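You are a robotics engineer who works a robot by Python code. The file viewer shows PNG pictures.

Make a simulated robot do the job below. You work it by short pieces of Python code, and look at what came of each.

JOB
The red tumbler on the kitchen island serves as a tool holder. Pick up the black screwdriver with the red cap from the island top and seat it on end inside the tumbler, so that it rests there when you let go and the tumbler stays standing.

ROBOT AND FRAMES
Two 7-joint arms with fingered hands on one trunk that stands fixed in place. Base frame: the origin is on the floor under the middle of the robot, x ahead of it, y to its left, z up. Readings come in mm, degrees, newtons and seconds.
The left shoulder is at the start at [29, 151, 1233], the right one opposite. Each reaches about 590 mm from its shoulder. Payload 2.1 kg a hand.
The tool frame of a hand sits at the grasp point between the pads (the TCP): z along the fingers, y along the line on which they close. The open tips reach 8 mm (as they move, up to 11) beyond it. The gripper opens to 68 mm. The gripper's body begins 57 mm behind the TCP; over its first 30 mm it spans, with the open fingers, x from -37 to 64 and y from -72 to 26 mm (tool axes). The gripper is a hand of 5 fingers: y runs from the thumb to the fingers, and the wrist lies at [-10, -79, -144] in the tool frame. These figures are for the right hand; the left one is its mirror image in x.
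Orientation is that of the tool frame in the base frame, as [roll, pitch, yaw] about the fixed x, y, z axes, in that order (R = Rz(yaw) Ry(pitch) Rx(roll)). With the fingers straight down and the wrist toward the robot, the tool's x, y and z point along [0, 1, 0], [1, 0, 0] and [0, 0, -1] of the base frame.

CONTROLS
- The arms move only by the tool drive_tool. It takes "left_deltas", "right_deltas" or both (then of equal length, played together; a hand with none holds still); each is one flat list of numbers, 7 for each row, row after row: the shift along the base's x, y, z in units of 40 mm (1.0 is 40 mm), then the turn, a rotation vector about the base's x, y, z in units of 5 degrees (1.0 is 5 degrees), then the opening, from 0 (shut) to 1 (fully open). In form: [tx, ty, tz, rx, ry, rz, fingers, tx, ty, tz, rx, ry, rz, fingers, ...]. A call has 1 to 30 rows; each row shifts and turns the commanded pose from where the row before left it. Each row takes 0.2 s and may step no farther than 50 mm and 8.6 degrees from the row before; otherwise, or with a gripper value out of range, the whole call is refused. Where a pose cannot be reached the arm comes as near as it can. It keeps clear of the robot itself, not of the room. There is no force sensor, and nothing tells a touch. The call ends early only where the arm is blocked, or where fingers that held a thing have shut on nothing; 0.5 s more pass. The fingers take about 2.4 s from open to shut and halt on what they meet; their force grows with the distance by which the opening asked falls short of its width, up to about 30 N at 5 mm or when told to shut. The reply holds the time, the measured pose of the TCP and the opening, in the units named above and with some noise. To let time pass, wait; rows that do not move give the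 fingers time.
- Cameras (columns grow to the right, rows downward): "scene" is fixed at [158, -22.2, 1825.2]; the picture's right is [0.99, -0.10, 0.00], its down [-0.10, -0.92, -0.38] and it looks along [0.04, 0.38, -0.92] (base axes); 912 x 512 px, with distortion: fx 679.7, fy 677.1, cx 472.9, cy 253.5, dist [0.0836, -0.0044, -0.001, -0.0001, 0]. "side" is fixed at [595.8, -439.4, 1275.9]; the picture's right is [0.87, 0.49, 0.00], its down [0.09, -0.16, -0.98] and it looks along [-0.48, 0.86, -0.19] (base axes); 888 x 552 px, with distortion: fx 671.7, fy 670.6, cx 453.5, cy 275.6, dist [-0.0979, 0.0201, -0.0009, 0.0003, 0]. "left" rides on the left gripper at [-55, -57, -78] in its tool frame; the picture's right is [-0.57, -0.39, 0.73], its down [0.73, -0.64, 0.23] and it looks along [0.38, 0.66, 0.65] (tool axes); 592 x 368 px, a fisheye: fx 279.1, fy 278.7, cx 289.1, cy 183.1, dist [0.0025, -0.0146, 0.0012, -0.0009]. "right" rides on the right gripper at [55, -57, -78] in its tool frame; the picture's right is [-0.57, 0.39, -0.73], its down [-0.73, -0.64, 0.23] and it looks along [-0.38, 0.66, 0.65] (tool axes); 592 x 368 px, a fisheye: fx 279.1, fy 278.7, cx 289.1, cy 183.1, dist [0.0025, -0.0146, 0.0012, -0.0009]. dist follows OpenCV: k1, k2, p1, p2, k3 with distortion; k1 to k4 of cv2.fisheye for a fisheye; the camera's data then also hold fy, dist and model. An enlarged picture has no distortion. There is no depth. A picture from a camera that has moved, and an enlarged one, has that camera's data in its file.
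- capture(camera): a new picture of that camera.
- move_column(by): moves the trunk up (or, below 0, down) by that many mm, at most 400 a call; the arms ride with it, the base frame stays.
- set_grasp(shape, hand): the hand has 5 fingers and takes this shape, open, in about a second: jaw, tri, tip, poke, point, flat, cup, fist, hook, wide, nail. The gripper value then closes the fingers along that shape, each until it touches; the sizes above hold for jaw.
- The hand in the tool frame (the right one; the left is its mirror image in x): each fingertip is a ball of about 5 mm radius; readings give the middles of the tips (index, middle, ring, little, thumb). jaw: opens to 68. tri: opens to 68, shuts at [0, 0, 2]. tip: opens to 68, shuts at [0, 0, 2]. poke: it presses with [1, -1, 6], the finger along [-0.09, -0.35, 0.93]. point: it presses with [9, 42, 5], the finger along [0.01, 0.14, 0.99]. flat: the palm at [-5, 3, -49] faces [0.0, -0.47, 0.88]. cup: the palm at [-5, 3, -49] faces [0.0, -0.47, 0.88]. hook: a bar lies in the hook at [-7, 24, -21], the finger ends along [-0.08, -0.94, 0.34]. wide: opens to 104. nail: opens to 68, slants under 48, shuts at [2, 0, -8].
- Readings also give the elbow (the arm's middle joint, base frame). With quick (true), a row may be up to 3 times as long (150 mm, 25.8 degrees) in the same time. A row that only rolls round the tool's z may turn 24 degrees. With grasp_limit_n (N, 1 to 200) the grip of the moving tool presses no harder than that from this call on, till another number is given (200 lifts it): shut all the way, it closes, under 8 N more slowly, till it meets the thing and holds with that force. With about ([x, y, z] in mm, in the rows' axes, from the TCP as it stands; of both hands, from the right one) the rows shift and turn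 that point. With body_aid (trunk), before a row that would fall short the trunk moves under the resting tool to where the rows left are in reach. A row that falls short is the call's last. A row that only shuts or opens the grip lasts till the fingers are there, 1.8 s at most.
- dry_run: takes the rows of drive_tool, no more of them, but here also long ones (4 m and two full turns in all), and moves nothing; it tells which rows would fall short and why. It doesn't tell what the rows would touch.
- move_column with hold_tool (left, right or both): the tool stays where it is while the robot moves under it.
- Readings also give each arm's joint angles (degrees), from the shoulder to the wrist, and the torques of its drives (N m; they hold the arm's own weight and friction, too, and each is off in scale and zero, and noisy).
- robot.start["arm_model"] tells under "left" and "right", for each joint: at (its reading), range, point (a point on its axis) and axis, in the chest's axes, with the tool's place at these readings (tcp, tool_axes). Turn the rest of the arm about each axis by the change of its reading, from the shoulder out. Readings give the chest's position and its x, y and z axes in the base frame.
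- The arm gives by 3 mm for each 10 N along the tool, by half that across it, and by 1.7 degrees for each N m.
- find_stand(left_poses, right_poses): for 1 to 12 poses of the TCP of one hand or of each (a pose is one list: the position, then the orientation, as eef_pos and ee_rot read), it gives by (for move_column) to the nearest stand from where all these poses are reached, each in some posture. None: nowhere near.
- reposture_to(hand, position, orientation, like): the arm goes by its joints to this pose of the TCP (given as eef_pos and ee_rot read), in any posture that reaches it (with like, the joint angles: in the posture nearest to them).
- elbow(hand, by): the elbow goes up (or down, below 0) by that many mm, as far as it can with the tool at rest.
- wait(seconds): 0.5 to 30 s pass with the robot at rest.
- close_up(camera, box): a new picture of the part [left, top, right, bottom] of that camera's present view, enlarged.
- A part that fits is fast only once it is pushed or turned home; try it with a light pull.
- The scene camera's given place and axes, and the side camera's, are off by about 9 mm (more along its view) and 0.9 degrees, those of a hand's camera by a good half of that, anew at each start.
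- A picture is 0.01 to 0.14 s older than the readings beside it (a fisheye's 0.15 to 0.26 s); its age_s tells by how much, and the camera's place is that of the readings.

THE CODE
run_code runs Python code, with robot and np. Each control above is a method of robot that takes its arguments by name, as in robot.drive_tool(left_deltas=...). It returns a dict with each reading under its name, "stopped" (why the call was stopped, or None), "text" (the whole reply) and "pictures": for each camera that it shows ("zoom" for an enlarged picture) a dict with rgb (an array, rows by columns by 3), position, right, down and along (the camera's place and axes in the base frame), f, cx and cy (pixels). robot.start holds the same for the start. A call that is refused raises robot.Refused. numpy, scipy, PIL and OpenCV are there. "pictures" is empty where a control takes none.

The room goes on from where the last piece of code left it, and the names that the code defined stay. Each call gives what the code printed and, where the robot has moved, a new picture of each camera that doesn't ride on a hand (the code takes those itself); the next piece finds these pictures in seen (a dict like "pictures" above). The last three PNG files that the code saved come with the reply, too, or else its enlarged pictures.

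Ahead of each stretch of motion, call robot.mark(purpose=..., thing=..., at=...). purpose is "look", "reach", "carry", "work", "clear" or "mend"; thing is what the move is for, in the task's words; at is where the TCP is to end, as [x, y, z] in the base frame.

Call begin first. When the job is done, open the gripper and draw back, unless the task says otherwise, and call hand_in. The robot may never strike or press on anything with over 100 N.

Request:
begin()

```text
The code runs in /workdir/runs/start0.
clock: 0.0
left_eef_pos: [233.0, 301.1, 1235.9]
left_ee_rot: [180.0, 0.0, 90.0]
left_gripper_width: 67.7
left_shape: jaw
left_fingertips: [[-4.0, 37.7, 1.6], [6.7, 38.9, 2.8], [17.9, 39.3, 0.5], [27.8, 37.4, -12.0], [-0.2, -39.2, 1.6]]
left_joint angles: [55.5, 120.4, -24.4, 122.2, 112.6, -70.5, 17.4]
left_joint torques: [0.5, 2.79, 1.9, -1.09, -0.05, 0.19, 0.01]
left_elbow: [-40.0, 342.2, 1313.1]
right_eef_pos: [298.0, 40.0, 1249.2]
right_ee_rot: [-179.9, 0.0, 90.0]
right_gripper_width: 67.7
right_shape: jaw
right_fingertips: [[3.5, 38.6, 1.5], [-7.6, 40.2, 2.3], [-17.5, 39.5, 0.0], [-28.2, 36.6, -12.1], [-0.5, -38.8, 0.7]]
right_joint angles: [126.9, 12.1, -83.3, 101.8, -91.1, 96.6, -90.5]
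right_joint torques: [5.02, 1.39, 1.89, -1.12, -0.18, -0.04, 0.0]
right_elbow: [205.5, -170.6, 1359.0]
trunk travel left (down, up): [-473.0, 431.0]
chest position: [12.3, 2.5, 1234.4]
chest axes: [[0.9991, -0.0001, -0.0423], [0.0, 1.0, -0.0019], [0.0423, 0.0019, 0.9991]]
at 0 s; pictures: scene, side
```

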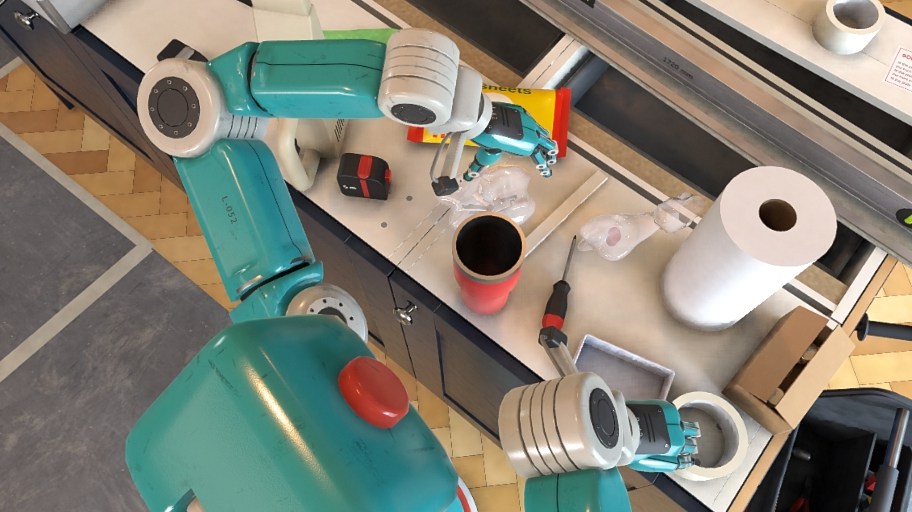

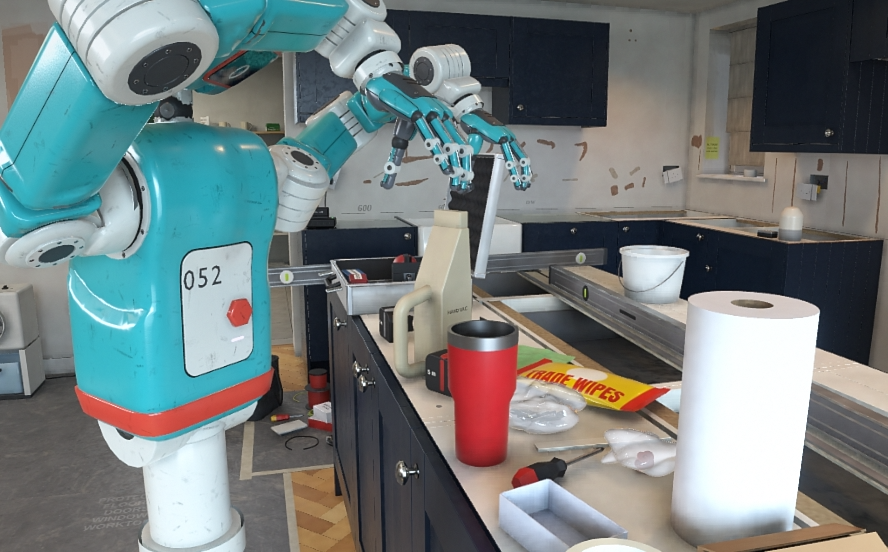

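```python
import json
from PIL import Image
print(robot.start.keys())
print(json.dumps(robot.start["arm_model"],default=str))
for k,v in robot.start['pictures'].items():
    print(k,{a:b for a,b in v.items() if a!='rgb'})
z1=robot.close_up(camera="scene",box=[430,190,690,380])
z2=robot.close_up(camera="side",box=[420,300,700,540])
for z in (z1,z2):
    print({a:(b if a!='rgb' else b.shape) for a,b in z['pictures']['zoom'].items()})
```

```text
dict_keys(['stopped', 'text', 'clock', 'left_eef_pos', 'left_ee_rot', 'left_gripper_width', 'left_shape', 'left_fingertips', 'left_joint angles', 'left_joint torques', 'left_elbow', 'right_eef_pos', 'right_ee_rot', 'right_gripper_width', 'right_shape', 'right_fingertips', 'right_joint angles', 'right_joint torques', 'right_elbow', 'trunk travel left (down, up)', 'chest position', 'chest axes', 'pictures', 'arm_model'])
{"left": {"at": [55.53, 120.42, -24.41, 122.16, 112.64, -70.51, 17.36], "range": [[-66.0, 170.0], [-23.0, 147.0], [-147.0, 147.0], [2.0, 144.0], [-164.0, 164.0], [-115.0, 115.0], [-172.0, 172.0]], "point": [[16.8, 89.4, 0.3], [16.8, 148.5, 0.4], [-10.6, 205.0, 19.2], [-54.1, 342.0, 77.1], [6.3, 345.1, 111.0], [130.6, 306.4, 154.0], [165.6, 306.6, 111.6]], "axis": [[0.0001, -1.0, -0.0019], [0.5639, -0.0015, 0.8259], [0.4182, -0.8618, -0.2871], [0.4155, 0.4626, -0.7832], [-0.9064, 0.2823, -0.3141], [-0.2299, -0.9537, -0.1937], [-0.6364, -0.0032, 0.7713]], "slides": [false, false, false, false, false, false, false], "tcp": [216.1, 297.1, 13.8], "tool_axes": [[-0.0003, 1.0, 0.004], [0.999, 0.0001, 0.0441], [0.0441, 0.004, -0.999]]}, "right": {"at": [126.94, 12.09, -83.27, 101.83, -91.06, 96.57, -90.46], "range": [[-66.0, 170.0], [-23.0, 147.0], [-147.0, 147.0], [2.0, 144.0], [-164.0, 164.0], [-115.0, 115.0], [-172.0, 172.0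]], "point": [[16.8, -94.0, 0.0], [16.8, -153.2, -0.1], [67.9, -167.0, 38.5], [189.6, -174.5, 134.2], [205.1, -110.6, 156.1], [196.0, 25.5, 169.1], [231.0, 25.6, 126.7]], "axis": [[0.0001, -1.0, -0.0019], [0.6031, 0.0016, -0.7976], [0.78, -0.2105, 0.5893], [-0.6185, -0.116, 0.7771], [-0.0667, 0.9932, 0.0952], [-0.7714, 0.0092, -0.6363], [0.6363, 0.0014, -0.7714]], "slides": [false, false, false, false, false, false, false], "tcp": [281.4, 35.7, 28.9], "tool_axes": [[0.0, 1.0, 0.0018], [0.999, -0.0001, 0.044], [0.044, 0.0018, -0.999]]}}
scene {'position': array([ 158. ,  -22.2, 1825.2]), 'right': array([ 0.9945, -0.1048,  0.    ]), 'down': array([-0.0969, -0.9194, -0.3812]), 'along': array([ 0.0399,  0.3792, -0.9245]), 'f': 679.7, 'cx': 472.9, 'cy': 253.5, 'fy': 677.1, 'dist': array([ 0.0836, -0.0044, -0.001 , -0.0001,  0.    ]), 'model': 'radial', 'age_s': 0.095}
right {'position': array([ 239.9,   94.6, 1328. ]), 'right': array([ 0.3865, -0.5644,  0.7294]), 'down': array([-0.6415, -0.7327, -0.2272]), 'along': array([ 0.6627, -0.3801, -0.6453]), 'f': 279.1, 'cx': 289.1, 'cy': 183.1, 'fy': 278.7, 'dist': array([ 0.0025, -0.0146,  0.0012, -0.0009]), 'model': 'fisheye', 'age_s': 0.235}
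left {'position': array([ 175.1,  247.6, 1313.8]), 'right': array([-0.3876, -0.5659, -0.7277]), 'down': array([-0.64  ,  0.7333, -0.2293]), 'along': array([ 0.6634,  0.3769, -0.6464]), 'f': 279.1, 'cx': 289.1, 'cy': 183.1, 'fy': 278.7, 'dist': array([ 0.0025, -0.0146,  0.0012, -0.0009]), 'model': 'fisheye', 'age_s': 0.188}
side {'position': array([ 595.8, -439.4, 1275.9]), 'right': array([0.8745, 0.4851, 0.    ]), 'down': array([ 0.0901, -0.1623, -0.9826]), 'along': array([-0.4766,  0.8593, -0.1857]), 'f': 671.7, 'cx': 453.5, 'cy': 275.6, 'fy': 670.6, 'dist': array([-0.0979,  0.0201, -0.0009,  0.0003,  0.    ]), 'model': 'radial', 'age_s': 0.121}
{'position': array([ 158. ,  -22.2, 1825.2]), 'right': array([ 0.9945, -0.1048,  0.    ]), 'down': array([-0.0969, -0.9194, -0.3812]), 'along': array([ 0.0399,  0.3792, -0.9245]), 'f': 1835.1, 'cx': 223.1, 'cy': 171.8, 'age_s': 0.095, 'rgb': (514, 912, 3)}
{'position': array([ 595.8, -439.4, 1275.9]), 'right': array([0.8745, 0.4851, 0.    ]), 'down': array([ 0.0901, -0.1623, -0.9826]), 'along': array([-0.4766,  0.8593, -0.1857]), 'f': 1486.0, 'cx': 200.9, 'cy': -54.3, 'age_s': 0.121, 'rgb': (549, 888, 3)}
at 0 s; pictures: 002_zoom.png, 003_zoom.png
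```

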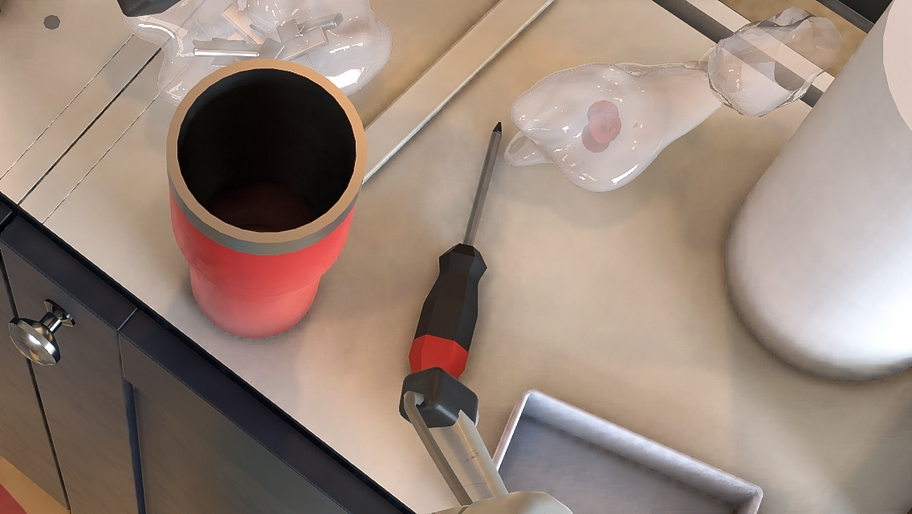

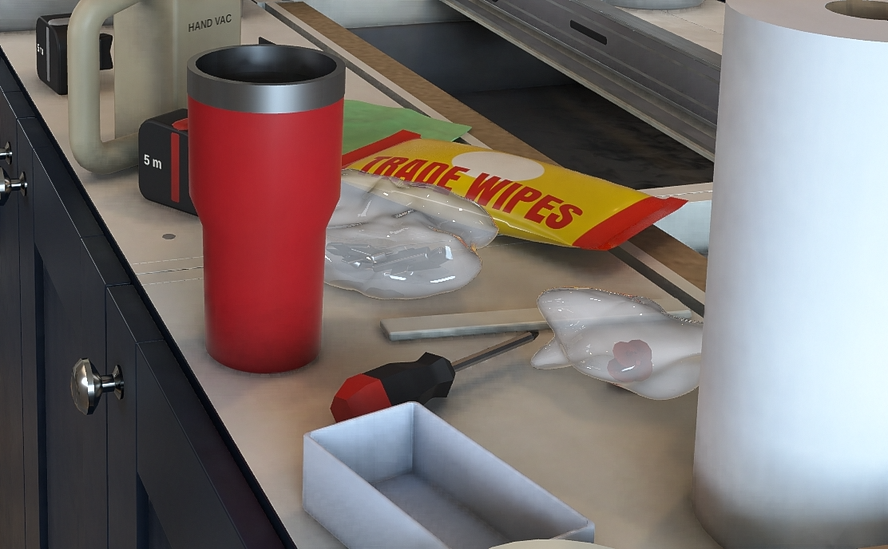

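```python
import cv2
def P(r,k=None):
    p=r['pictures']
    return p[k] if k else list(p.values())[0]
def save(p,n,s=1):
    im=Image.fromarray(p['rgb'])
    if s!=1: im=im.resize((int(im.width*s),int(im.height*s)),Image.LANCZOS)
    im.save(n)
cr=P(robot.capture(camera="right")); cl=P(robot.capture(camera="left"))
save(cr,'r0.png',2); save(cl,'l0.png',2)
z3=P(robot.close_up(camera="side",box=[490,420,630,510])); save(z3,'z3.png')
print({a:(b if a!='rgb' else b.shape) for a,b in z3.items()})
```

```text
{'position': array([ 595.8, -439.4, 1275.9]), 'right': array([0.8745, 0.4851, 0.    ]), 'down': array([ 0.0901, -0.1623, -0.9826]), 'along': array([-0.4766,  0.8593, -0.1857]), 'f': 3920.9, 'cx': -188.2, 'cy': -848.7, 'age_s': 0.121, 'rgb': (549, 888, 3)}
at 0 s; pictures: r0.png, l0.png, z3.png
```

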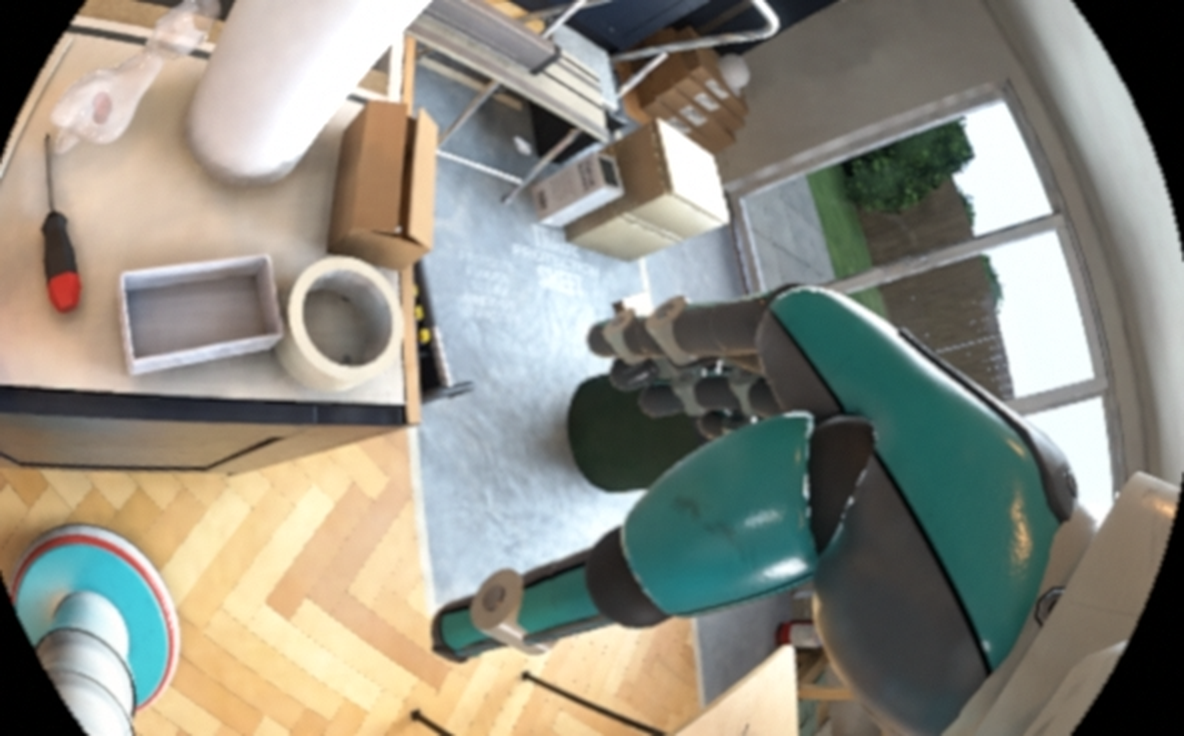

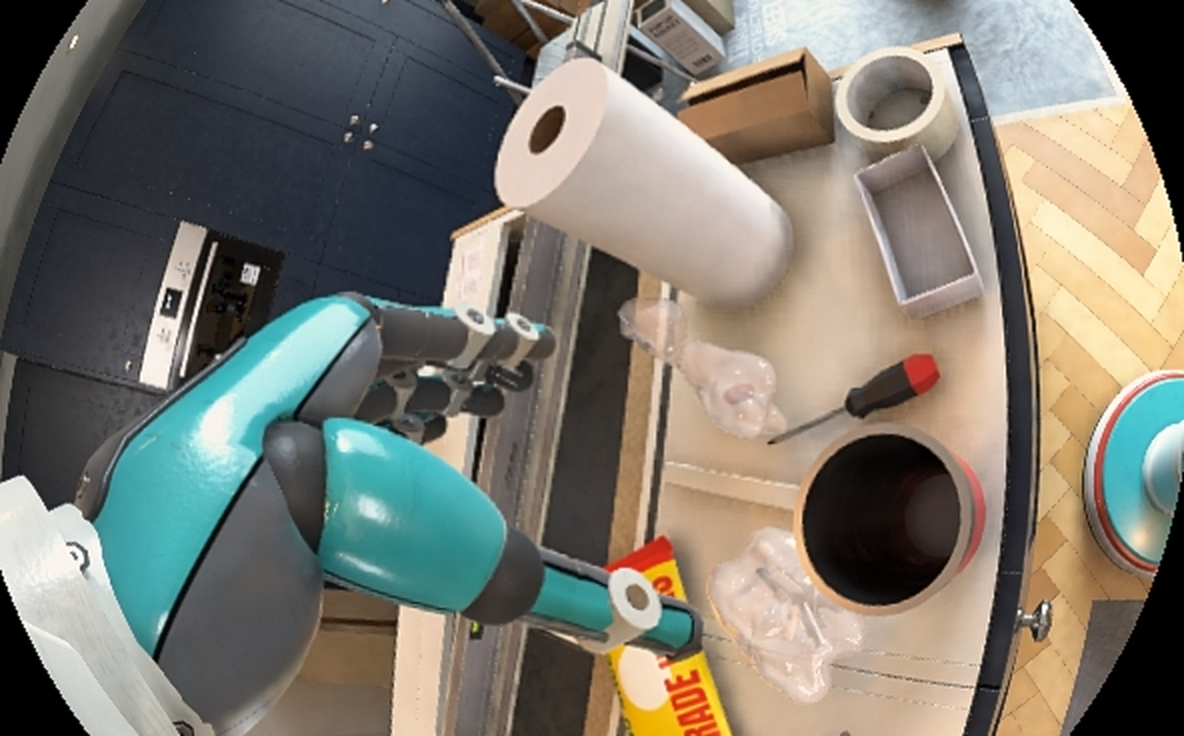

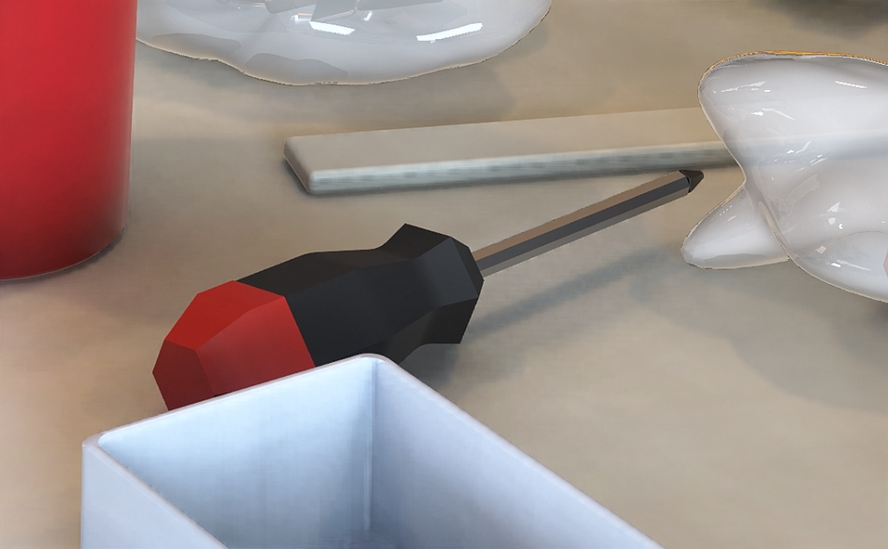

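```python
z1=P(z1) if 'pictures' in z1 else z1
z2=P(z2) if 'pictures' in z2 else z2
def Rm(p): return np.array([p['right'],p['down'],p['along']],float).T
def ncoord(p,uv):
    uv=np.array(uv,float).reshape(-1,1,2)
    K=np.array([[p['f'],0,p['cx']],[0,p.get('fy',p['f']),p['cy']],[0,0,1.]])
    m=p.get('model')
    if m=='fisheye':
        x=(uv[:,0,0]-p['cx'])/p['f']; y=(uv[:,0,1]-p['cy'])/p['fy']
        td=np.hypot(x,y); t=td.copy(); k=p['dist']
        for i in range(30):
            t=td/(1+k[0]*t**2+k[1]*t**4+k[2]*t**6+k[3]*t**8)
        d=np.stack([np.sin(t)*x/td,np.sin(t)*y/td,np.cos(t)],1)
        return d
    n=cv2.undistortPoints(uv,K,np.array(p['dist'],float) if m else None)[:,0]
    d=np.c_[n,np.ones(len(n))]
    return d/np.linalg.norm(d,axis=1)[:,None]
def ray(p,uv):
    d=Rm(p)@ncoord(p,uv)[0]; return np.array(p['position'],float),d/np.linalg.norm(d)
def proj(p,X):
    X=np.array(X,float).reshape(-1,3)
    c=(X-p['position'])@Rm(p)
    m=p.get('model')
    if m=='fisheye':
        r=np.hypot(c[:,0],c[:,1]); t=np.arctan2(r,c[:,2]); k=p['dist']
        td=t*(1+k[0]*t**2+k[1]*t**4+k[2]*t**6+k[3]*t**8)
        return np.c_[p['cx']+p['f']*td*c[:,0]/r,p['cy']+p['fy']*td*c[:,1]/r]
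    K=np.array([[p['f'],0,p['cx']],[0,p.get('fy',p['f']),p['cy']],[0,0,1.]])
    return cv2.projectPoints(c,np.zeros(3),np.zeros(3),K,np.array(p['dist'],float) if m else None)[0][:,0]
def tri(obs):
    A=np.zeros((3,3));b=np.zeros(3);rs=[]
    for p,uv in obs:
        o,d=ray(p,uv);M=np.eye(3)-np.outer(d,d);A+=M;b+=M@o;rs.append((o,M))
    X=np.linalg.solve(A,b)
    return X.round(1),[round(float(np.linalg.norm(M@(X-o))),1) for o,M in rs]
def onz(p,uv,z):
    o,d=ray(p,uv);return (o+d*(z-o[2])/d[2]).round(1)
zl=P(robot.close_up(camera="left",box=[360,120,520,240])); save(zl,'zl.png')
zr=P(robot.close_up(camera="right",box=[5,55,150,200])); save(zr,'zr.png')
zl2=P(robot.close_up(camera="left",box=[380,195,510,320])); save(zl2,'zl2.png')
for z in (zl,zr,zl2): print({a:(b if a!='rgb' else b.shape) for a,b in z.items()})
print('tip',tri([(z1,(499,122)),(z3,(703,176))]))
print('tip',tri([(z1,(499,122)),(z3,(703,176)),(cl,(767/2,443/2)),(cr,(47/2,133/2))]))
```

```text
{'position': array([ 175.1,  247.6, 1313.8]), 'right': array([-0.3876, -0.5659, -0.7277]), 'down': array([-0.64  ,  0.7333, -0.2293]), 'along': array([ 0.6634,  0.3769, -0.6464]), 'f': 682.2, 'cx': -177.2, 'cy': 306.7, 'age_s': 0.188, 'rgb': (592, 592, 3)}
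{'position': array([ 239.9,   94.6, 1328. ]), 'right': array([ 0.3865, -0.5644,  0.7294]), 'down': array([-0.6415, -0.7327, -0.2272]), 'along': array([ 0.6627, -0.3801, -0.6453]), 'f': 263.7, 'cx': 565.4, 'cy': 565.4, 'age_s': 0.235, 'rgb': (592, 592, 3)}
{'position': array([ 175.1,  247.6, 1313.8]), 'right': array([-0.3876, -0.5659, -0.7277]), 'down': array([-0.64  ,  0.7333, -0.2293]), 'along': array([ 0.6634,  0.3769, -0.6464]), 'f': 717.1, 'cx': -242.4, 'cy': 21.1, 'age_s': 0.188, 'rgb': (592, 592, 3)}
tip (array([363.3, 383.6, 879.3]), [7.1, 7.1])
tip (array([367.8, 376.5, 885.8]), [12.2, 4.1, 5.0, 4.0])
at 0 s; pictures: zl.png, zr.png, zl2.png
```

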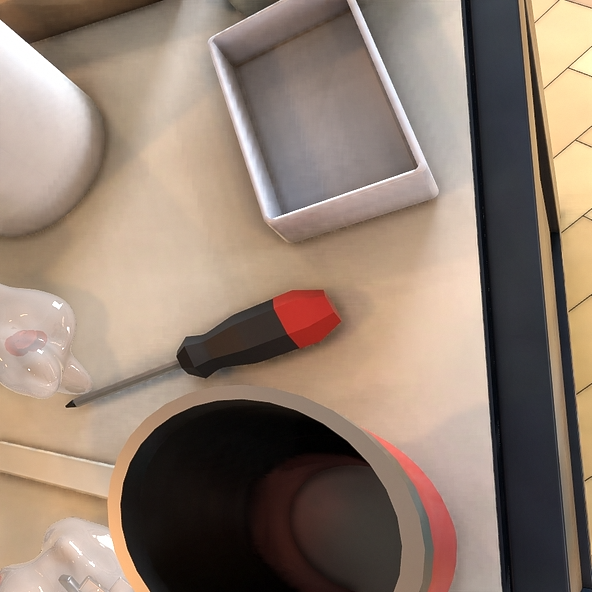

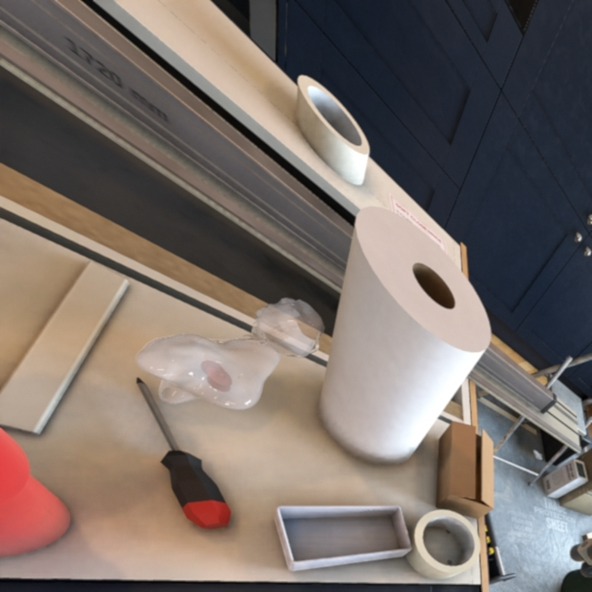

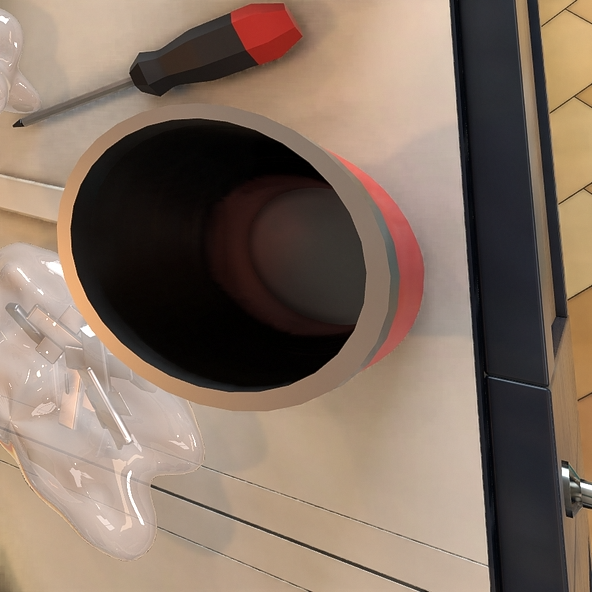

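```python
from scipy.spatial.transform import Rotation as Rot
from PIL import ImageDraw
S=robot.start
def Rof(r,h): return Rot.from_euler('xyz',r[h+'_ee_rot'],degrees=True).as_matrix()
def tips(r,h): return np.array(r[h+'_eef_pos'])+np.array(r[h+'_fingertips'])@Rof(r,h).T
def over(p,pts,n,s=1,rad=3):
    im=Image.fromarray(p['rgb']).resize((int(p['rgb'].shape[1]*s),int(p['rgb'].shape[0]*s)),Image.LANCZOS);d=ImageDraw.Draw(im)
    for u,v in (proj(p,pts)+.5)*s-.5: d.ellipse([u-rad,v-rad,u+rad,v+rad],outline=(0,255,0))
    im.save(n)
T=np.r_[tips(S,'left'),tips(S,'right')]
za=P(robot.close_up(camera="side",box=[370,110,545,210])); over(za,T,'za.png')
zb=P(robot.close_up(camera="scene",box=[430,110,580,200])); over(zb,T,'zb.png')
zc=P(robot.close_up(camera="scene",box=[560,325,760,485])); over(zc,T,'zc.png')
for z in (za,zb,zc): print(proj(z,T).round(0).tolist())
```

```text
[[734.0, 402.0], [757.0, 405.0], [778.0, 393.0], [787.0, 339.0], [455.0, 393.0], [471.0, 401.0], [447.0, 409.0], [412.0, 397.0], [361.0, 320.0], [60.0, 385.0]]
[[728.0, 362.0], [725.0, 311.0], [719.0, 248.0], [707.0, 162.0], [283.0, 383.0], [1445.0, 1798.0], [1471.0, 1875.0], [1486.0, 1944.0], [1508.0, 2016.0], [926.0, 1882.0]]
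[[117.0, -487.0], [115.0, -516.0], [112.0, -551.0], [105.0, -600.0], [-134.0, -475.0], [522.0, 323.0], [537.0, 367.0], [545.0, 406.0], [558.0, 446.0], [229.0, 371.0]]
at 0 s; pictures: za.png, zb.png, zc.png
```

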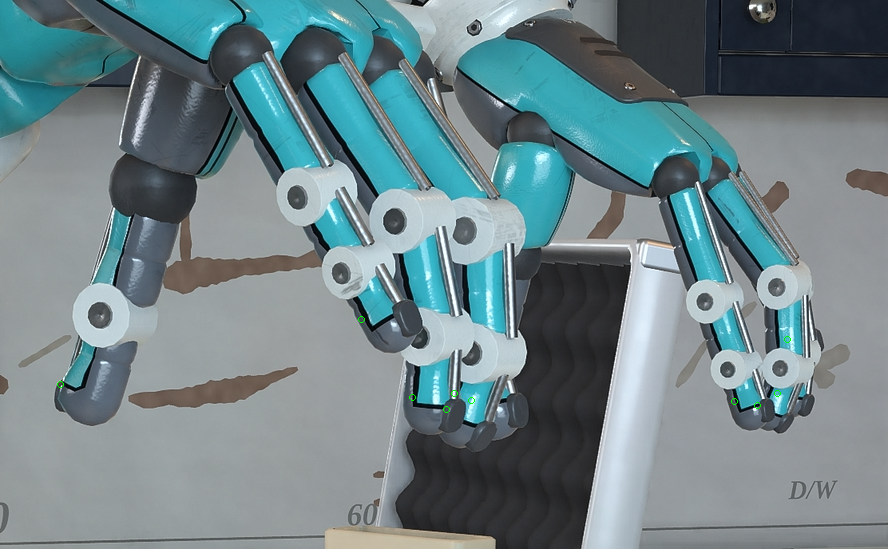

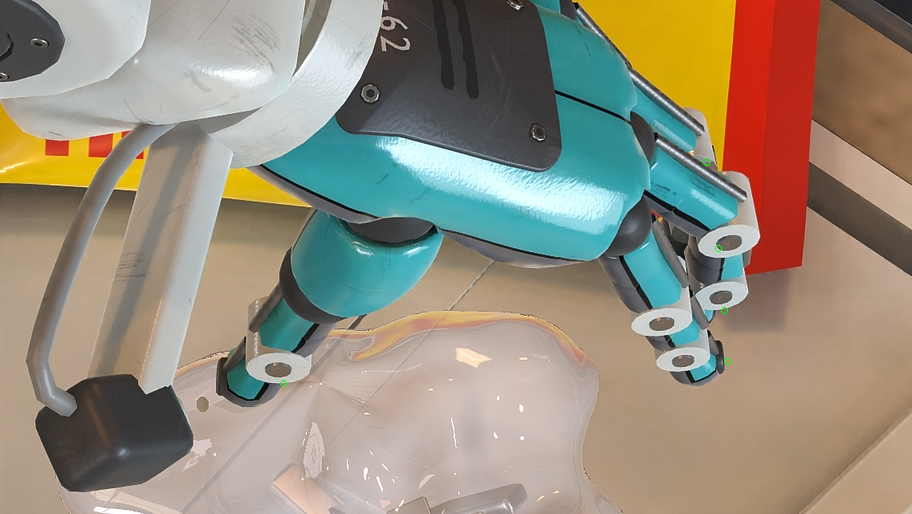

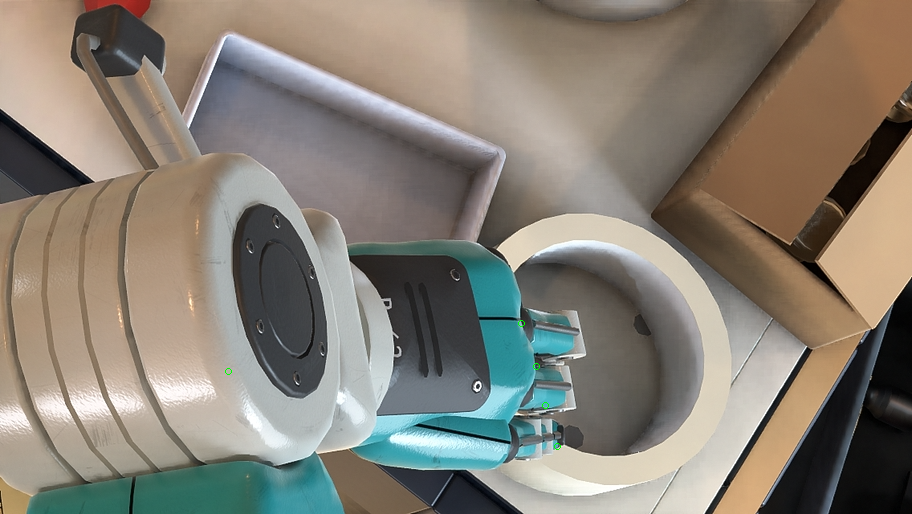

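```python
from scipy.optimize import least_squares
sc=S['pictures']['scene']; sd=S['pictures']['side']
for p in (sc,z1,zb,zc): p['cam']='scene'
for p in (sd,z2,z3,za): p['cam']='side'
for p in (cl,zl,zl2): p['cam']='left'
for p in (cr,zr): p['cam']='right'
cams=['scene','side','left','right']
corr={c:np.zeros(6) for c in cams}
def C(p,cr_=None):
    x=(cr_ or corr)[p['cam']]; R=Rm(p)
    U,_,Vt=np.linalg.svd(R); R=U@Vt
    R2=R@Rot.from_rotvec(np.radians(x[3:])).as_matrix()
    q=dict(p); q['position']=np.array(p['position'])+R@x[:3]; q['right'],q['down'],q['along']=R2.T
    return q
known=[(za,(92,398),T[9],5),(za,(388,329),T[8],5),(za,(750,413),T[0],4),(za,(434,411),T[7],6),
       (zb,(248,381),T[4],5),(zb,(697,361),T[0],5),
       (cr,(460/2,633/2),T[9],3),(cr,(605/2,339/2),T[5],3),(cl,(675/2,630/2),T[4],3),(cl,(537/2,342/2),T[0],3)]
feat={'tip':[(z1,(499,122),1.5),(z3,(703,176),2),(zl,(66,406),1),(zr,(137,378),1)],
 'A':[(zc,(229,35),3),(z3,(373,357),4),(zl,(270,220),2),(zr,(278,508),1.5)],
 'B':[(z3,(90,441),4),(zl,(425,166),2),(zr,(291,567),1.5)],
 'C':[(zc,(502,153),3),(zl,(211,41),2),(zr,(400,508),1.5),(z2,(592,525),2)],
 'strip':[(z3,(312,176),4),(zr,(38,430),1.5)],
 'hole':[(sc,(777,214),1),(sd,(751,303),1),(cl,(548/2,130/2),1),(zr,(433,285),1.5)],
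 'neck':[(z1,(467,247),3),(z3,(476,263),5),(zl,(181,364),3),(zr,(176,452),2)],
}
def BA():
    names=list(feat)
    X0=[tri([(p,uv) for p,uv,s in feat[n]])[0] for n in names]
    def res(x):
        c={k:x[6*i:6*i+6] for i,k in enumerate(cams)}
        r=[]
        for k in cams:
            s=1 if k in('scene','side') else .55
            r+=list(c[k]/(s*np.array([5,5,8,.55,.55,.55])))
        for p,uv,X,s in known: r+=list((proj(C(p,c),X)[0]-uv)/s)
        for i,n in enumerate(names):
            for p,uv,s in feat[n]: r+=list((proj(C(p,c),x[24+3*i:27+3*i])[0]-uv)/s)
        return np.array(r)
    o=least_squares(res,np.r_[np.zeros(24),np.ravel(X0)],loss='soft_l1')
    for i,k in enumerate(cams): corr[k]=o.x[6*i:6*i+6]; print(k,corr[k].round(2))
    cov=np.sqrt(np.diag(np.linalg.inv(o.jac.T@o.jac)))
    F={n:o.x[24+3*i:27+3*i] for i,n in enumerate(names)}
    for i,n in enumerate(names): print(n,F[n].round(1),cov[24+3*i:27+3*i].round(1))
    print(o.fun[24:].round(1))
    return F
F=BA()
```

```text
scene [-6.19 -1.38  1.96 -0.13  1.02  0.19]
side [-1.78  1.27 -7.7   0.21 -0.25  0.18]
left [ 3.   -0.63 -5.27 -0.08 -0.05  0.06]
right [ 0.54  0.6  -0.59  0.   -0.06 -0.21]
tip [367.6 373.4 886.6] [1.8 2.  3. ]
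A [351.3 211.6 912.5] [1.7 1.5 2.8]
B [317.2 155.7 912.8] [1.6 1.6 2.8]
C [458.  148.1 911.3] [2.2 1.7 2.9]
strip [285.5 345.4 879.8] [1.8 2.5 3.3]
hole [ 542.   274.4 1124.6] [2.2 1.6 1.8]
neck [337.6 302.  888.7] [1.9 2.1 3.2]
[-0.7 -0.1 -0.2  0.7  0.5 -0.2  0.5 -0.4  0.1  0.1 -0.8 -0.4  0.   0.1
  0.5 -0.2  0.6 -0.3  0.1 -0.1  0.5  0.3 -0.3  0.  -0.3  0.5  0.2 -0.1
 -0.5 -0.1  0.6 -0.   0.3 -0.5 -0.5  0.2 -0.4  0.   0.1  0.3  0.7 -2.1
  0.2  0.1  0.4 -0.1 -1.2 -0.1  0.3 -0.1  0.8 -0.2 -0.3  1.7 -0.2  0.2
  0.1 -0.  -0.4  0.2  0.1  0.1  0.5 -0.4 -1.8  0.5 -0.8 -0.6 -0.2 -0.3]
at 0 s; pictures: none, as the robot has not moved
```

```python
def circ(c,r,n=360):
    a=np.linspace(0,2*np.pi,n,endpoint=False);return np.c_[c[0]+r*np.cos(a),c[1]+r*np.sin(a),np.full(n,c[2])]
def fitc(obs,x0,fix=None):
    def res(x):
        if fix: x=fix(x)
        r=[]
        for p,uvs in obs:
            q=proj(C(p),circ(x[:3],x[3],1440))
            for uv in uvs:
                i=np.argmin(np.linalg.norm(q-uv,axis=1)); t=q[(i+1)%1440]-q[i-1]; t/=np.linalg.norm(t)
                d=uv-q[i]; r.append(t[0]*d[1]-t[1]*d[0])
        return r
    o=least_squares(res,x0,diff_step=1e-4);return o.x.round(1),np.round(o.fun,1)
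rim=fitc([(z1,[(167,150),(266,58),(367,150),(266,243)]),(z2,[(187,65),(346,66),(266,44),(266,86)]),(zl2,[(57,228),(190,103),(390,280),(250,411)])],[220,290,1050,43])
print('rim outer',rim)
print('rim inner',fitc([(z1,[(177,150),(266,68),(356,150),(266,232)]),(zl2,[(71,235),(190,119),(366,275),(250,389)])],[220,290,1050,43]))
print('cap end',tri([(C(zl),(333,305)),(C(zr),(213,521)),(C(z3),(182,378))]))
print('red/black',tri([(C(zl),(285,322)),(C(z1),(440,350))]))
base=fitc([(z2,[(264,373),(225,367),(305,367)]),(z1,[(255,337),(215,323),(295,324)]),(zr,[(70,520),(45,546)])],[220,290,875,32],fix=lambda x:np.r_[rim[0][:2],x[2:]])
print('base',base)
print('tray bottom A', tri([(C(zl),(290,242)),(dict(position=np.array([351.3,211.6,2000]),right=[1,0,0],down=[0,-1,0],along=[0,0,-1],f=100,cx=0,cy=0),(0,0))]))
for uv in [(0,193),(135,307),(405,514)]: print('edge',onz(C(z1),uv,875))
print('roll',[onz(C(sc),uv,1124.6) for uv in [(720,208),(837,222),(775,166),(785,266)]])
print('bag',[onz(C(z1),uv,885) for uv in [(503,157),(512,110),(600,190)]])
zs=P(robot.close_up(camera="left",box=[378,165,478,232])); zs['cam']='left'; save(zs,'zs.png',2)
zs2=P(robot.close_up(camera="scene",box=[520,228,600,335])); zs2['cam']='scene'; save(zs2,'zs2.png',1.5)
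zs3=P(robot.close_up(camera="right",box=[12,95,55,165])); zs3['cam']='right'; save(zs3,'zs3.png',1.5)
```

```text
rim outer (array([ 221.3,  303. , 1050.6,   45.8]), array([-0.2,  0.7,  0. , -0.1,  1.2,  0. ,  0.5,  0.5, -0.6,  0.2, -0.4,
       -0.1]))
rim inner (array([ 221.3,  302.6, 1051.5,   40.5]), array([ 1.4,  1. ,  0.6, -0.1, -0.1, -0.7,  0.4, -1.3]))
cap end (array([305.8, 228.5, 889.8]), [1.8, 3.8, 2.1])
red/black (array([314.6, 247.4, 885. ]), [1.3, 1.3])
base (array([   220. , -12037.1,    874.9,     36.1]), array([-0.6,  1. , -0.6, -1. , -1.5, -1.3,  1.8,  1.8]))
tray bottom A (array([351.4, 212.2, 872.2]), [0.6, 0.6])
edge [ 86.4 366.  875. ]
edge [154.4 291.7 875. ]
edge [283.  163.9 875. ]
roll [array([ 481.4,  289.2, 1124.6]), array([ 604.4,  257.6, 1124.6]), array([ 557.1,  335.3, 1124.6]), array([ 533.1,  212.1, 1124.6])]
bag [array([366.2, 353.1, 885. ]), array([376.2, 380.8, 885. ]), array([416.2, 327.8, 885. ])]
at 0 s; pictures: zs.png, zs2.png, zs3.png
```

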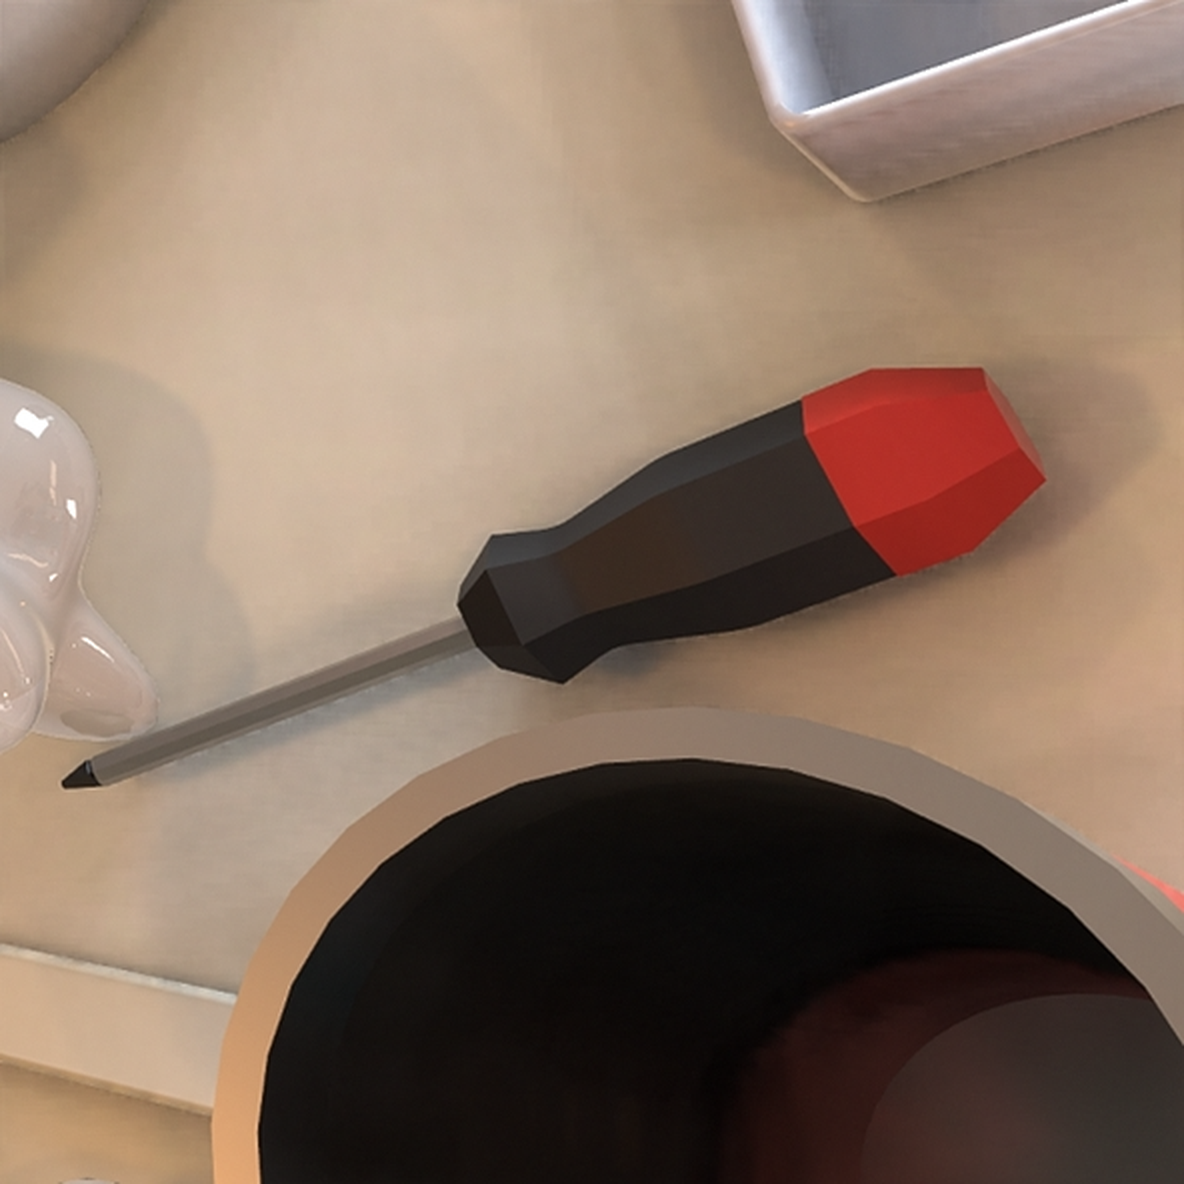

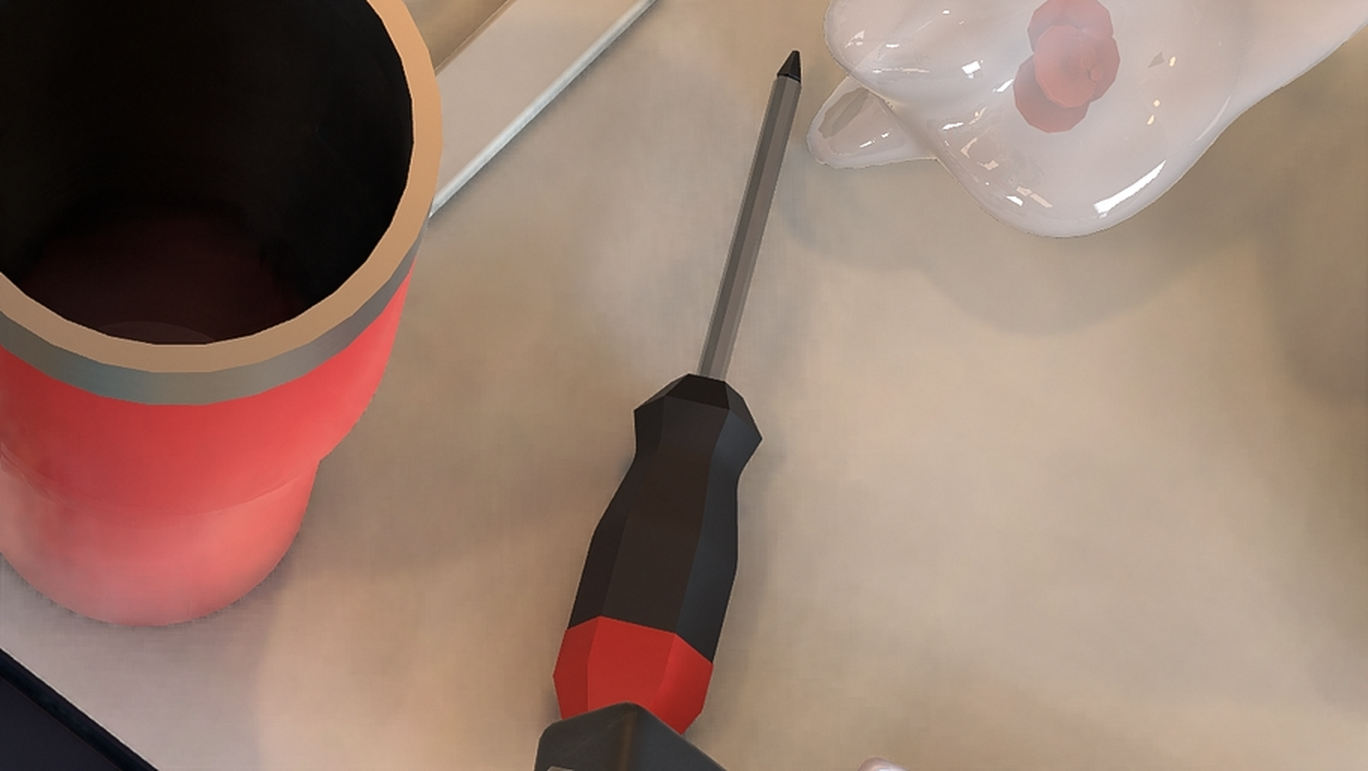

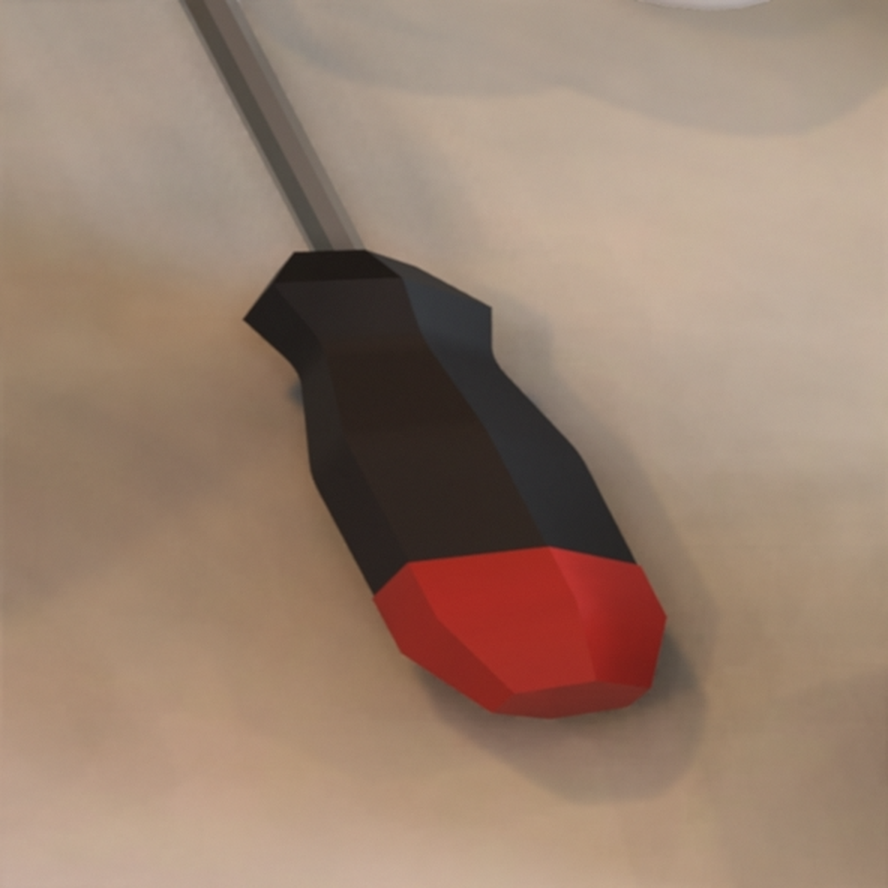

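```python
f2=lambda u,v,s:((u+.5)/s-.5,(v+.5)/s-.5)
feat.update({
 'rbTL':[(zs,f2(855,526,2),1.5),(zs2,f2(602,616,1.5),1.5),(zs3,f2(409,563,1.5),1.5),(z3,(235,280),2)],
 'rbTR':[(zs,f2(805,433,2),1.5),(zs2,f2(675,633,1.5),1.5),(zs3,f2(550,546,1.5),1.5),(z3,(284,297),2)],
 'rbL':[(zs,f2(896,575,2),1.5),(zs2,f2(567,629,1.5),1.5),(zs3,f2(373,598,1.5),1.5)],
 'rbR':[(zs,f2(802,400,2),1.5),(zs2,f2(713,662,1.5),1.5),(zs3,f2(638,566,1.5),1.5)],
 'gL':[(zs,f2(563,684,2),1.5),(zs2,f2(634,410,1.5),1.5),(zs3,f2(243,319,1.5),1.5)],
 'gR':[(zs,f2(491,535,2),1.5),(zs2,f2(762,438,1.5),1.5),(zs3,f2(491,307,1.5),1.5)],
 'eL':[(zs,f2(1046,480,2),1.5),(zs3,f2(493,712,1.5),1.5),(z3,(153,373),2)],
 'eR':[(zs,f2(982,368,2),1.5),(zs3,f2(650,688,1.5),1.5)],
 'wL':[(zs,f2(972,551,2),2.5),(zs3,f2(402,653,1.5),2),(zs2,f2(553,677,1.5),2)],
 'wR':[(zs,f2(872,369,2),2.5),(zs3,f2(666,617,1.5),2)],
})
feat['tip']+=[(zs,f2(62,784,2),1.5),(zs2,f2(795,50,1.5),1.5)]
F=BA()
for a in ['rb','g','e','w']:
    print(a,((F[a+'L']+F[a+'R'])/2).round(1),np.linalg.norm(F[a+'L']-F[a+'R']).round(1))
E=(F['eL']+F['eR'])/2; ax=F['tip']-E; L=np.linalg.norm(ax); ax/=L
print(L,ax,np.degrees(np.arctan2(ax[1],ax[0])),[((F[a+'L']+F[a+'R'])/2-E)@ax for a in ['w','rb','g']],(F['neck']-E)@ax)
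rim=fitc([(z1,[(167,150),(266,58),(367,150),(266,243)]),(z2,[(187,65),(346,66),(266,44),(266,86)]),(zl2,[(57,228),(190,103),(390,280),(250,411)])],[220,290,1050,43]);print(rim)
print('floor',fitc([(zl2,[(250,245),(320,188),(262,210),(270,295),(335,325)])],[220,290,885,30],fix=lambda x:np.r_[rim[0][:2],x[2:]]))
```

```text
scene [-6.67 -1.35  1.9  -0.13  1.08  0.1 ]
side [-1.72  0.91 -7.21  0.18 -0.24  0.08]
left [ 2.97 -0.9  -5.76 -0.14 -0.12  0.01]
right [ 0.74  0.1  -1.81 -0.16 -0.08 -0.2 ]
tip [367.9 373.8 886.8] [1.8 1.9 2.9]
A [351.6 211.9 912.6] [1.6 1.4 2.7]
B [317.5 155.9 913. ] [1.6 1.5 2.6]
C [458.4 148.3 911.7] [2.1 1.6 2.8]
strip [285.4 347.  879.2] [1.8 2.3 3.1]
hole [ 542.1  274.6 1125.1] [2.2 1.5 1.8]
neck [337.6 302.5 888.9] [1.9 2.1 3.1]
rbTL [305.8 251.8 899.8] [1.5 1.3 2.7]
rbTR [319.5 245.9 902.2] [1.5 1.3 2.6]
rbL [300.9 253.9 885.9] [1.5 1.4 3.2]
rbR [328.1 242.6 889.9] [1.6 1.4 3.1]
gL [321.7 298.7 885.6] [1.6 1.6 3.3]
gR [345.9 288.5 889.8] [1.7 1.6 3.3]
eL [297.4 230.9 886.7] [1.5 1.3 2.8]
eR [314.  223.9 889.6] [1.5 1.4 3.1]
wL [296.9 244.7 885.3] [1.6 1.5 3.6]
wR [324.2 233.  890.6] [1.6 1.5 3.6]
[-0.8 -0.2 -0.3  0.7  0.5 -0.2  0.4 -0.4  0.1 -0.  -0.8 -0.4  0.1 -0.2
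  0.3 -0.1  0.6 -0.4  0.3 -0.   0.3 -0.2 -0.8  0.1 -0.6  0.5  1.4 -0.3
  0.   0.3  0.1  0.2 -0.8 -0.4  0.2  0.   0.2 -0.3  0.2 -0.  -0.7 -0.
 -0.   0.5  1.6 -2.5  0.   0.1  0.4 -0.2 -0.7 -0.5  0.3 -0.   0.6 -0.2
 -0.2  1.2 -0.3  0.3  0.1  0.1 -0.3  0.1  0.3 -0.1  0.1 -0.6 -2.3  0.4
 -0.8 -0.4  0.3 -0.4 -0.2 -0.3 -0.3 -0.   0.1 -0.2 -0.4  0.2  0.2  0.1
  0.4  0.2 -0.4  0.4  0.7 -0.2  0.3  0.1  0.1  0.1  0.1 -0.4 -0.1  0.
 -0.   0.5 -0.1 -0.3 -0.2 -0.1 -0.  -0.2 -0.   0.2  0.1 -0.  -0.  -0.1
  0.   0.   0.  -0.3 -0.3  0.4  0.6 -0.   0.   0.   0.  -0.   0.1  0.
 -0.   0.3  0.3 -0.3  0.   0.   0.  -0. ]
rb [314.5 248.2 887.9] 29.7
g [333.8 293.6 887.7] 26.6
e [305.7 227.4 888.2] 18.2
w [310.6 238.9 887.9] 30.2
159.12183019974452 [ 0.39083187  0.92041891 -0.00891475] 66.99276268127305 [np.float64(12.440727445504908), np.float64(22.5977824596435), np.float64(71.8851067998143)] 81.55815699818223
(array([ 221.5,  303. , 1050.6,   45.9]), array([-0.7,  0.5,  0.2, -0.2,  0.5,  0.3,  0.5,  0.3, -0.7, -0. , -0. ,
        0.2]))
floor (array([ 220. , -667.6,  863.7,   31.8]), array([-1. ,  1.3,  0.3,  1.1, -1.6]))
at 0 s; pictures: none, as the robot has not moved
```

```python
up=np.array([0,0,1.]); a0=np.array([ax[0],ax[1],0]);a0/=np.linalg.norm(a0); n0=np.cross(a0,up)
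TC=np.array([221.5,303.,1050.6])
def Rgrasp(h,al,phi=0):
    al=np.radians(al); z=np.cos(al)*a0-np.sin(al)*up; y=n0 if h=='right' else -n0
    R=np.c_[np.cross(y,z),y,z]
    return Rot.from_rotvec(a0*np.radians(phi)).as_matrix()@R   # phi>0: right side goes down
def eul(R): return Rot.from_matrix(R).as_euler('xyz',degrees=True).round(1).tolist()
AM=S['arm_model']
def FK(h,q,r=S):
    m=AM[h]; R=np.eye(3); t=np.zeros(3); pts=[];axs=[]
    for i in range(7):
        p=np.array(m['point'][i]); w=np.array(m['axis'][i]); w=w/np.linalg.norm(w)
        pts.append(R@p+t); axs.append(R@w)
        Ri=Rot.from_rotvec(w*np.radians(q[i]-m['at'][i])).as_matrix()
        t=t+R@(p-Ri@p); R=R@Ri
    Rc=np.array(r['chest axes']).T; pc=np.array(r['chest position'])
    return Rc@(R@m['tcp']+t)+pc, Rc@R@np.array(m['tool_axes']).T, np.array(pts)@Rc.T+pc, np.array(axs)@Rc.T
print(FK('left',S['left_joint angles'])[:3])
def IKs(h,p,R,n=30,dz=0,seed=0):
    rg=np.array(AM[h]['range']); rs=np.random.RandomState(seed); out=[]
    for k in range(n):
        q0=rs.uniform(rg[:,0],rg[:,1])
        def res(q):
            pp,RR,_,_=FK(h,q); return np.r_[pp+[0,0,dz]-p,200*Rot.from_matrix(RR@R.T).as_rotvec()]
        o=least_squares(res,q0,bounds=(rg[:,0],rg[:,1]),max_nfev=60)
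        if o.cost<1: out.append(o.x)
    return out
G=E+18*a0
for h,al in [('left',45),('left',40),('right',32)]:
    R=Rgrasp(h,al); print(h,al,eul(R))
    print(robot.find_stand(**{h+'_poses':[list(G.round(1))+eul(R)]})['text'])
    for q in IKs(h,G,R,14): print(q.round(0),FK(h,q)[2][3].round(0))
print('floor',fitc([(zl2,[(250,245),(320,188),(262,210),(270,295),(335,325)]),(zs2,[f2(150,322,1.5),f2(200,333,1.5),f2(110,326,1.5)])],[220,300,885,30]))
```

```text
(array([ 228.85038174,  299.49204183, 1238.31628132]), array([[ 4.44309253e-05,  9.99966873e-01,  1.47288564e-03],
       [ 1.00000694e+00, -9.08232731e-05,  2.40454718e-03],
       [ 2.41644750e-03,  1.47230918e-03, -9.99973778e-01]]), array([[  29.09757   ,   91.89889   , 1233.81923   ],
       [  29.10179344,  150.99908   , 1233.80684718],
       [   2.54789104,  207.54911307, 1253.64369382],
       [ -38.39602481,  344.68530763, 1313.06767602],
       [  23.40811684,  347.78455504, 1344.33382084],
       [ 149.40687831,  309.03666246, 1382.01824325],
       [ 182.56741732,  309.16029241, 1338.16462086]]))
left 45 [-180.0, 45.0, -113.0]
by: -200.0
[ 37. -22.  44.  49.  84.  86.  -8.] [ 163.   85. 1073.]
[ 32. -16.  24.  49. -78. -94. 172.] [ 156.  102. 1061.]
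[  45.   16.  -69.   49.   22. -113. -154.] [ 183.  190. 1082.]
[ 37. -22.  44.  49. -96. -86. 172.] [ 163.   84. 1073.]
[ 32. -16.  24.  48. -78. -94. 172.] [ 156.  102. 1061.]
[ 37. -23.  45.  49. -97. -85. 171.] [ 163.   84. 1073.]
[ 37. -22.  45.  49.  83.  85.  -8.] [ 163.   84. 1073.]
left 40 [-180.0, 50.0, -113.0]
by: -200.0
[ 69. -20. 140.  44. -11.  67.  25.] [ 214.   90. 1131.]
[  44.   13.  -67.   44.   16. -112. -153.] [ 182.  178. 1078.]
[  67.    9. -133.   44.   80.  -94. -136.] [ 219.  168. 1124.]
[ 37. -21.  42.  44.  81.  86.  -1.] [ 163.   88. 1071.]
right 32 [180.0, -58.0, 67.0]
by: -200.0
floor (array([220.5, 301.1, 877.3,  30.8]), array([-1.4,  0.5, -0.6,  1.5, -0.4,  0.3,  1.1, -1.1]))
at 0 s; pictures: scene, side
```

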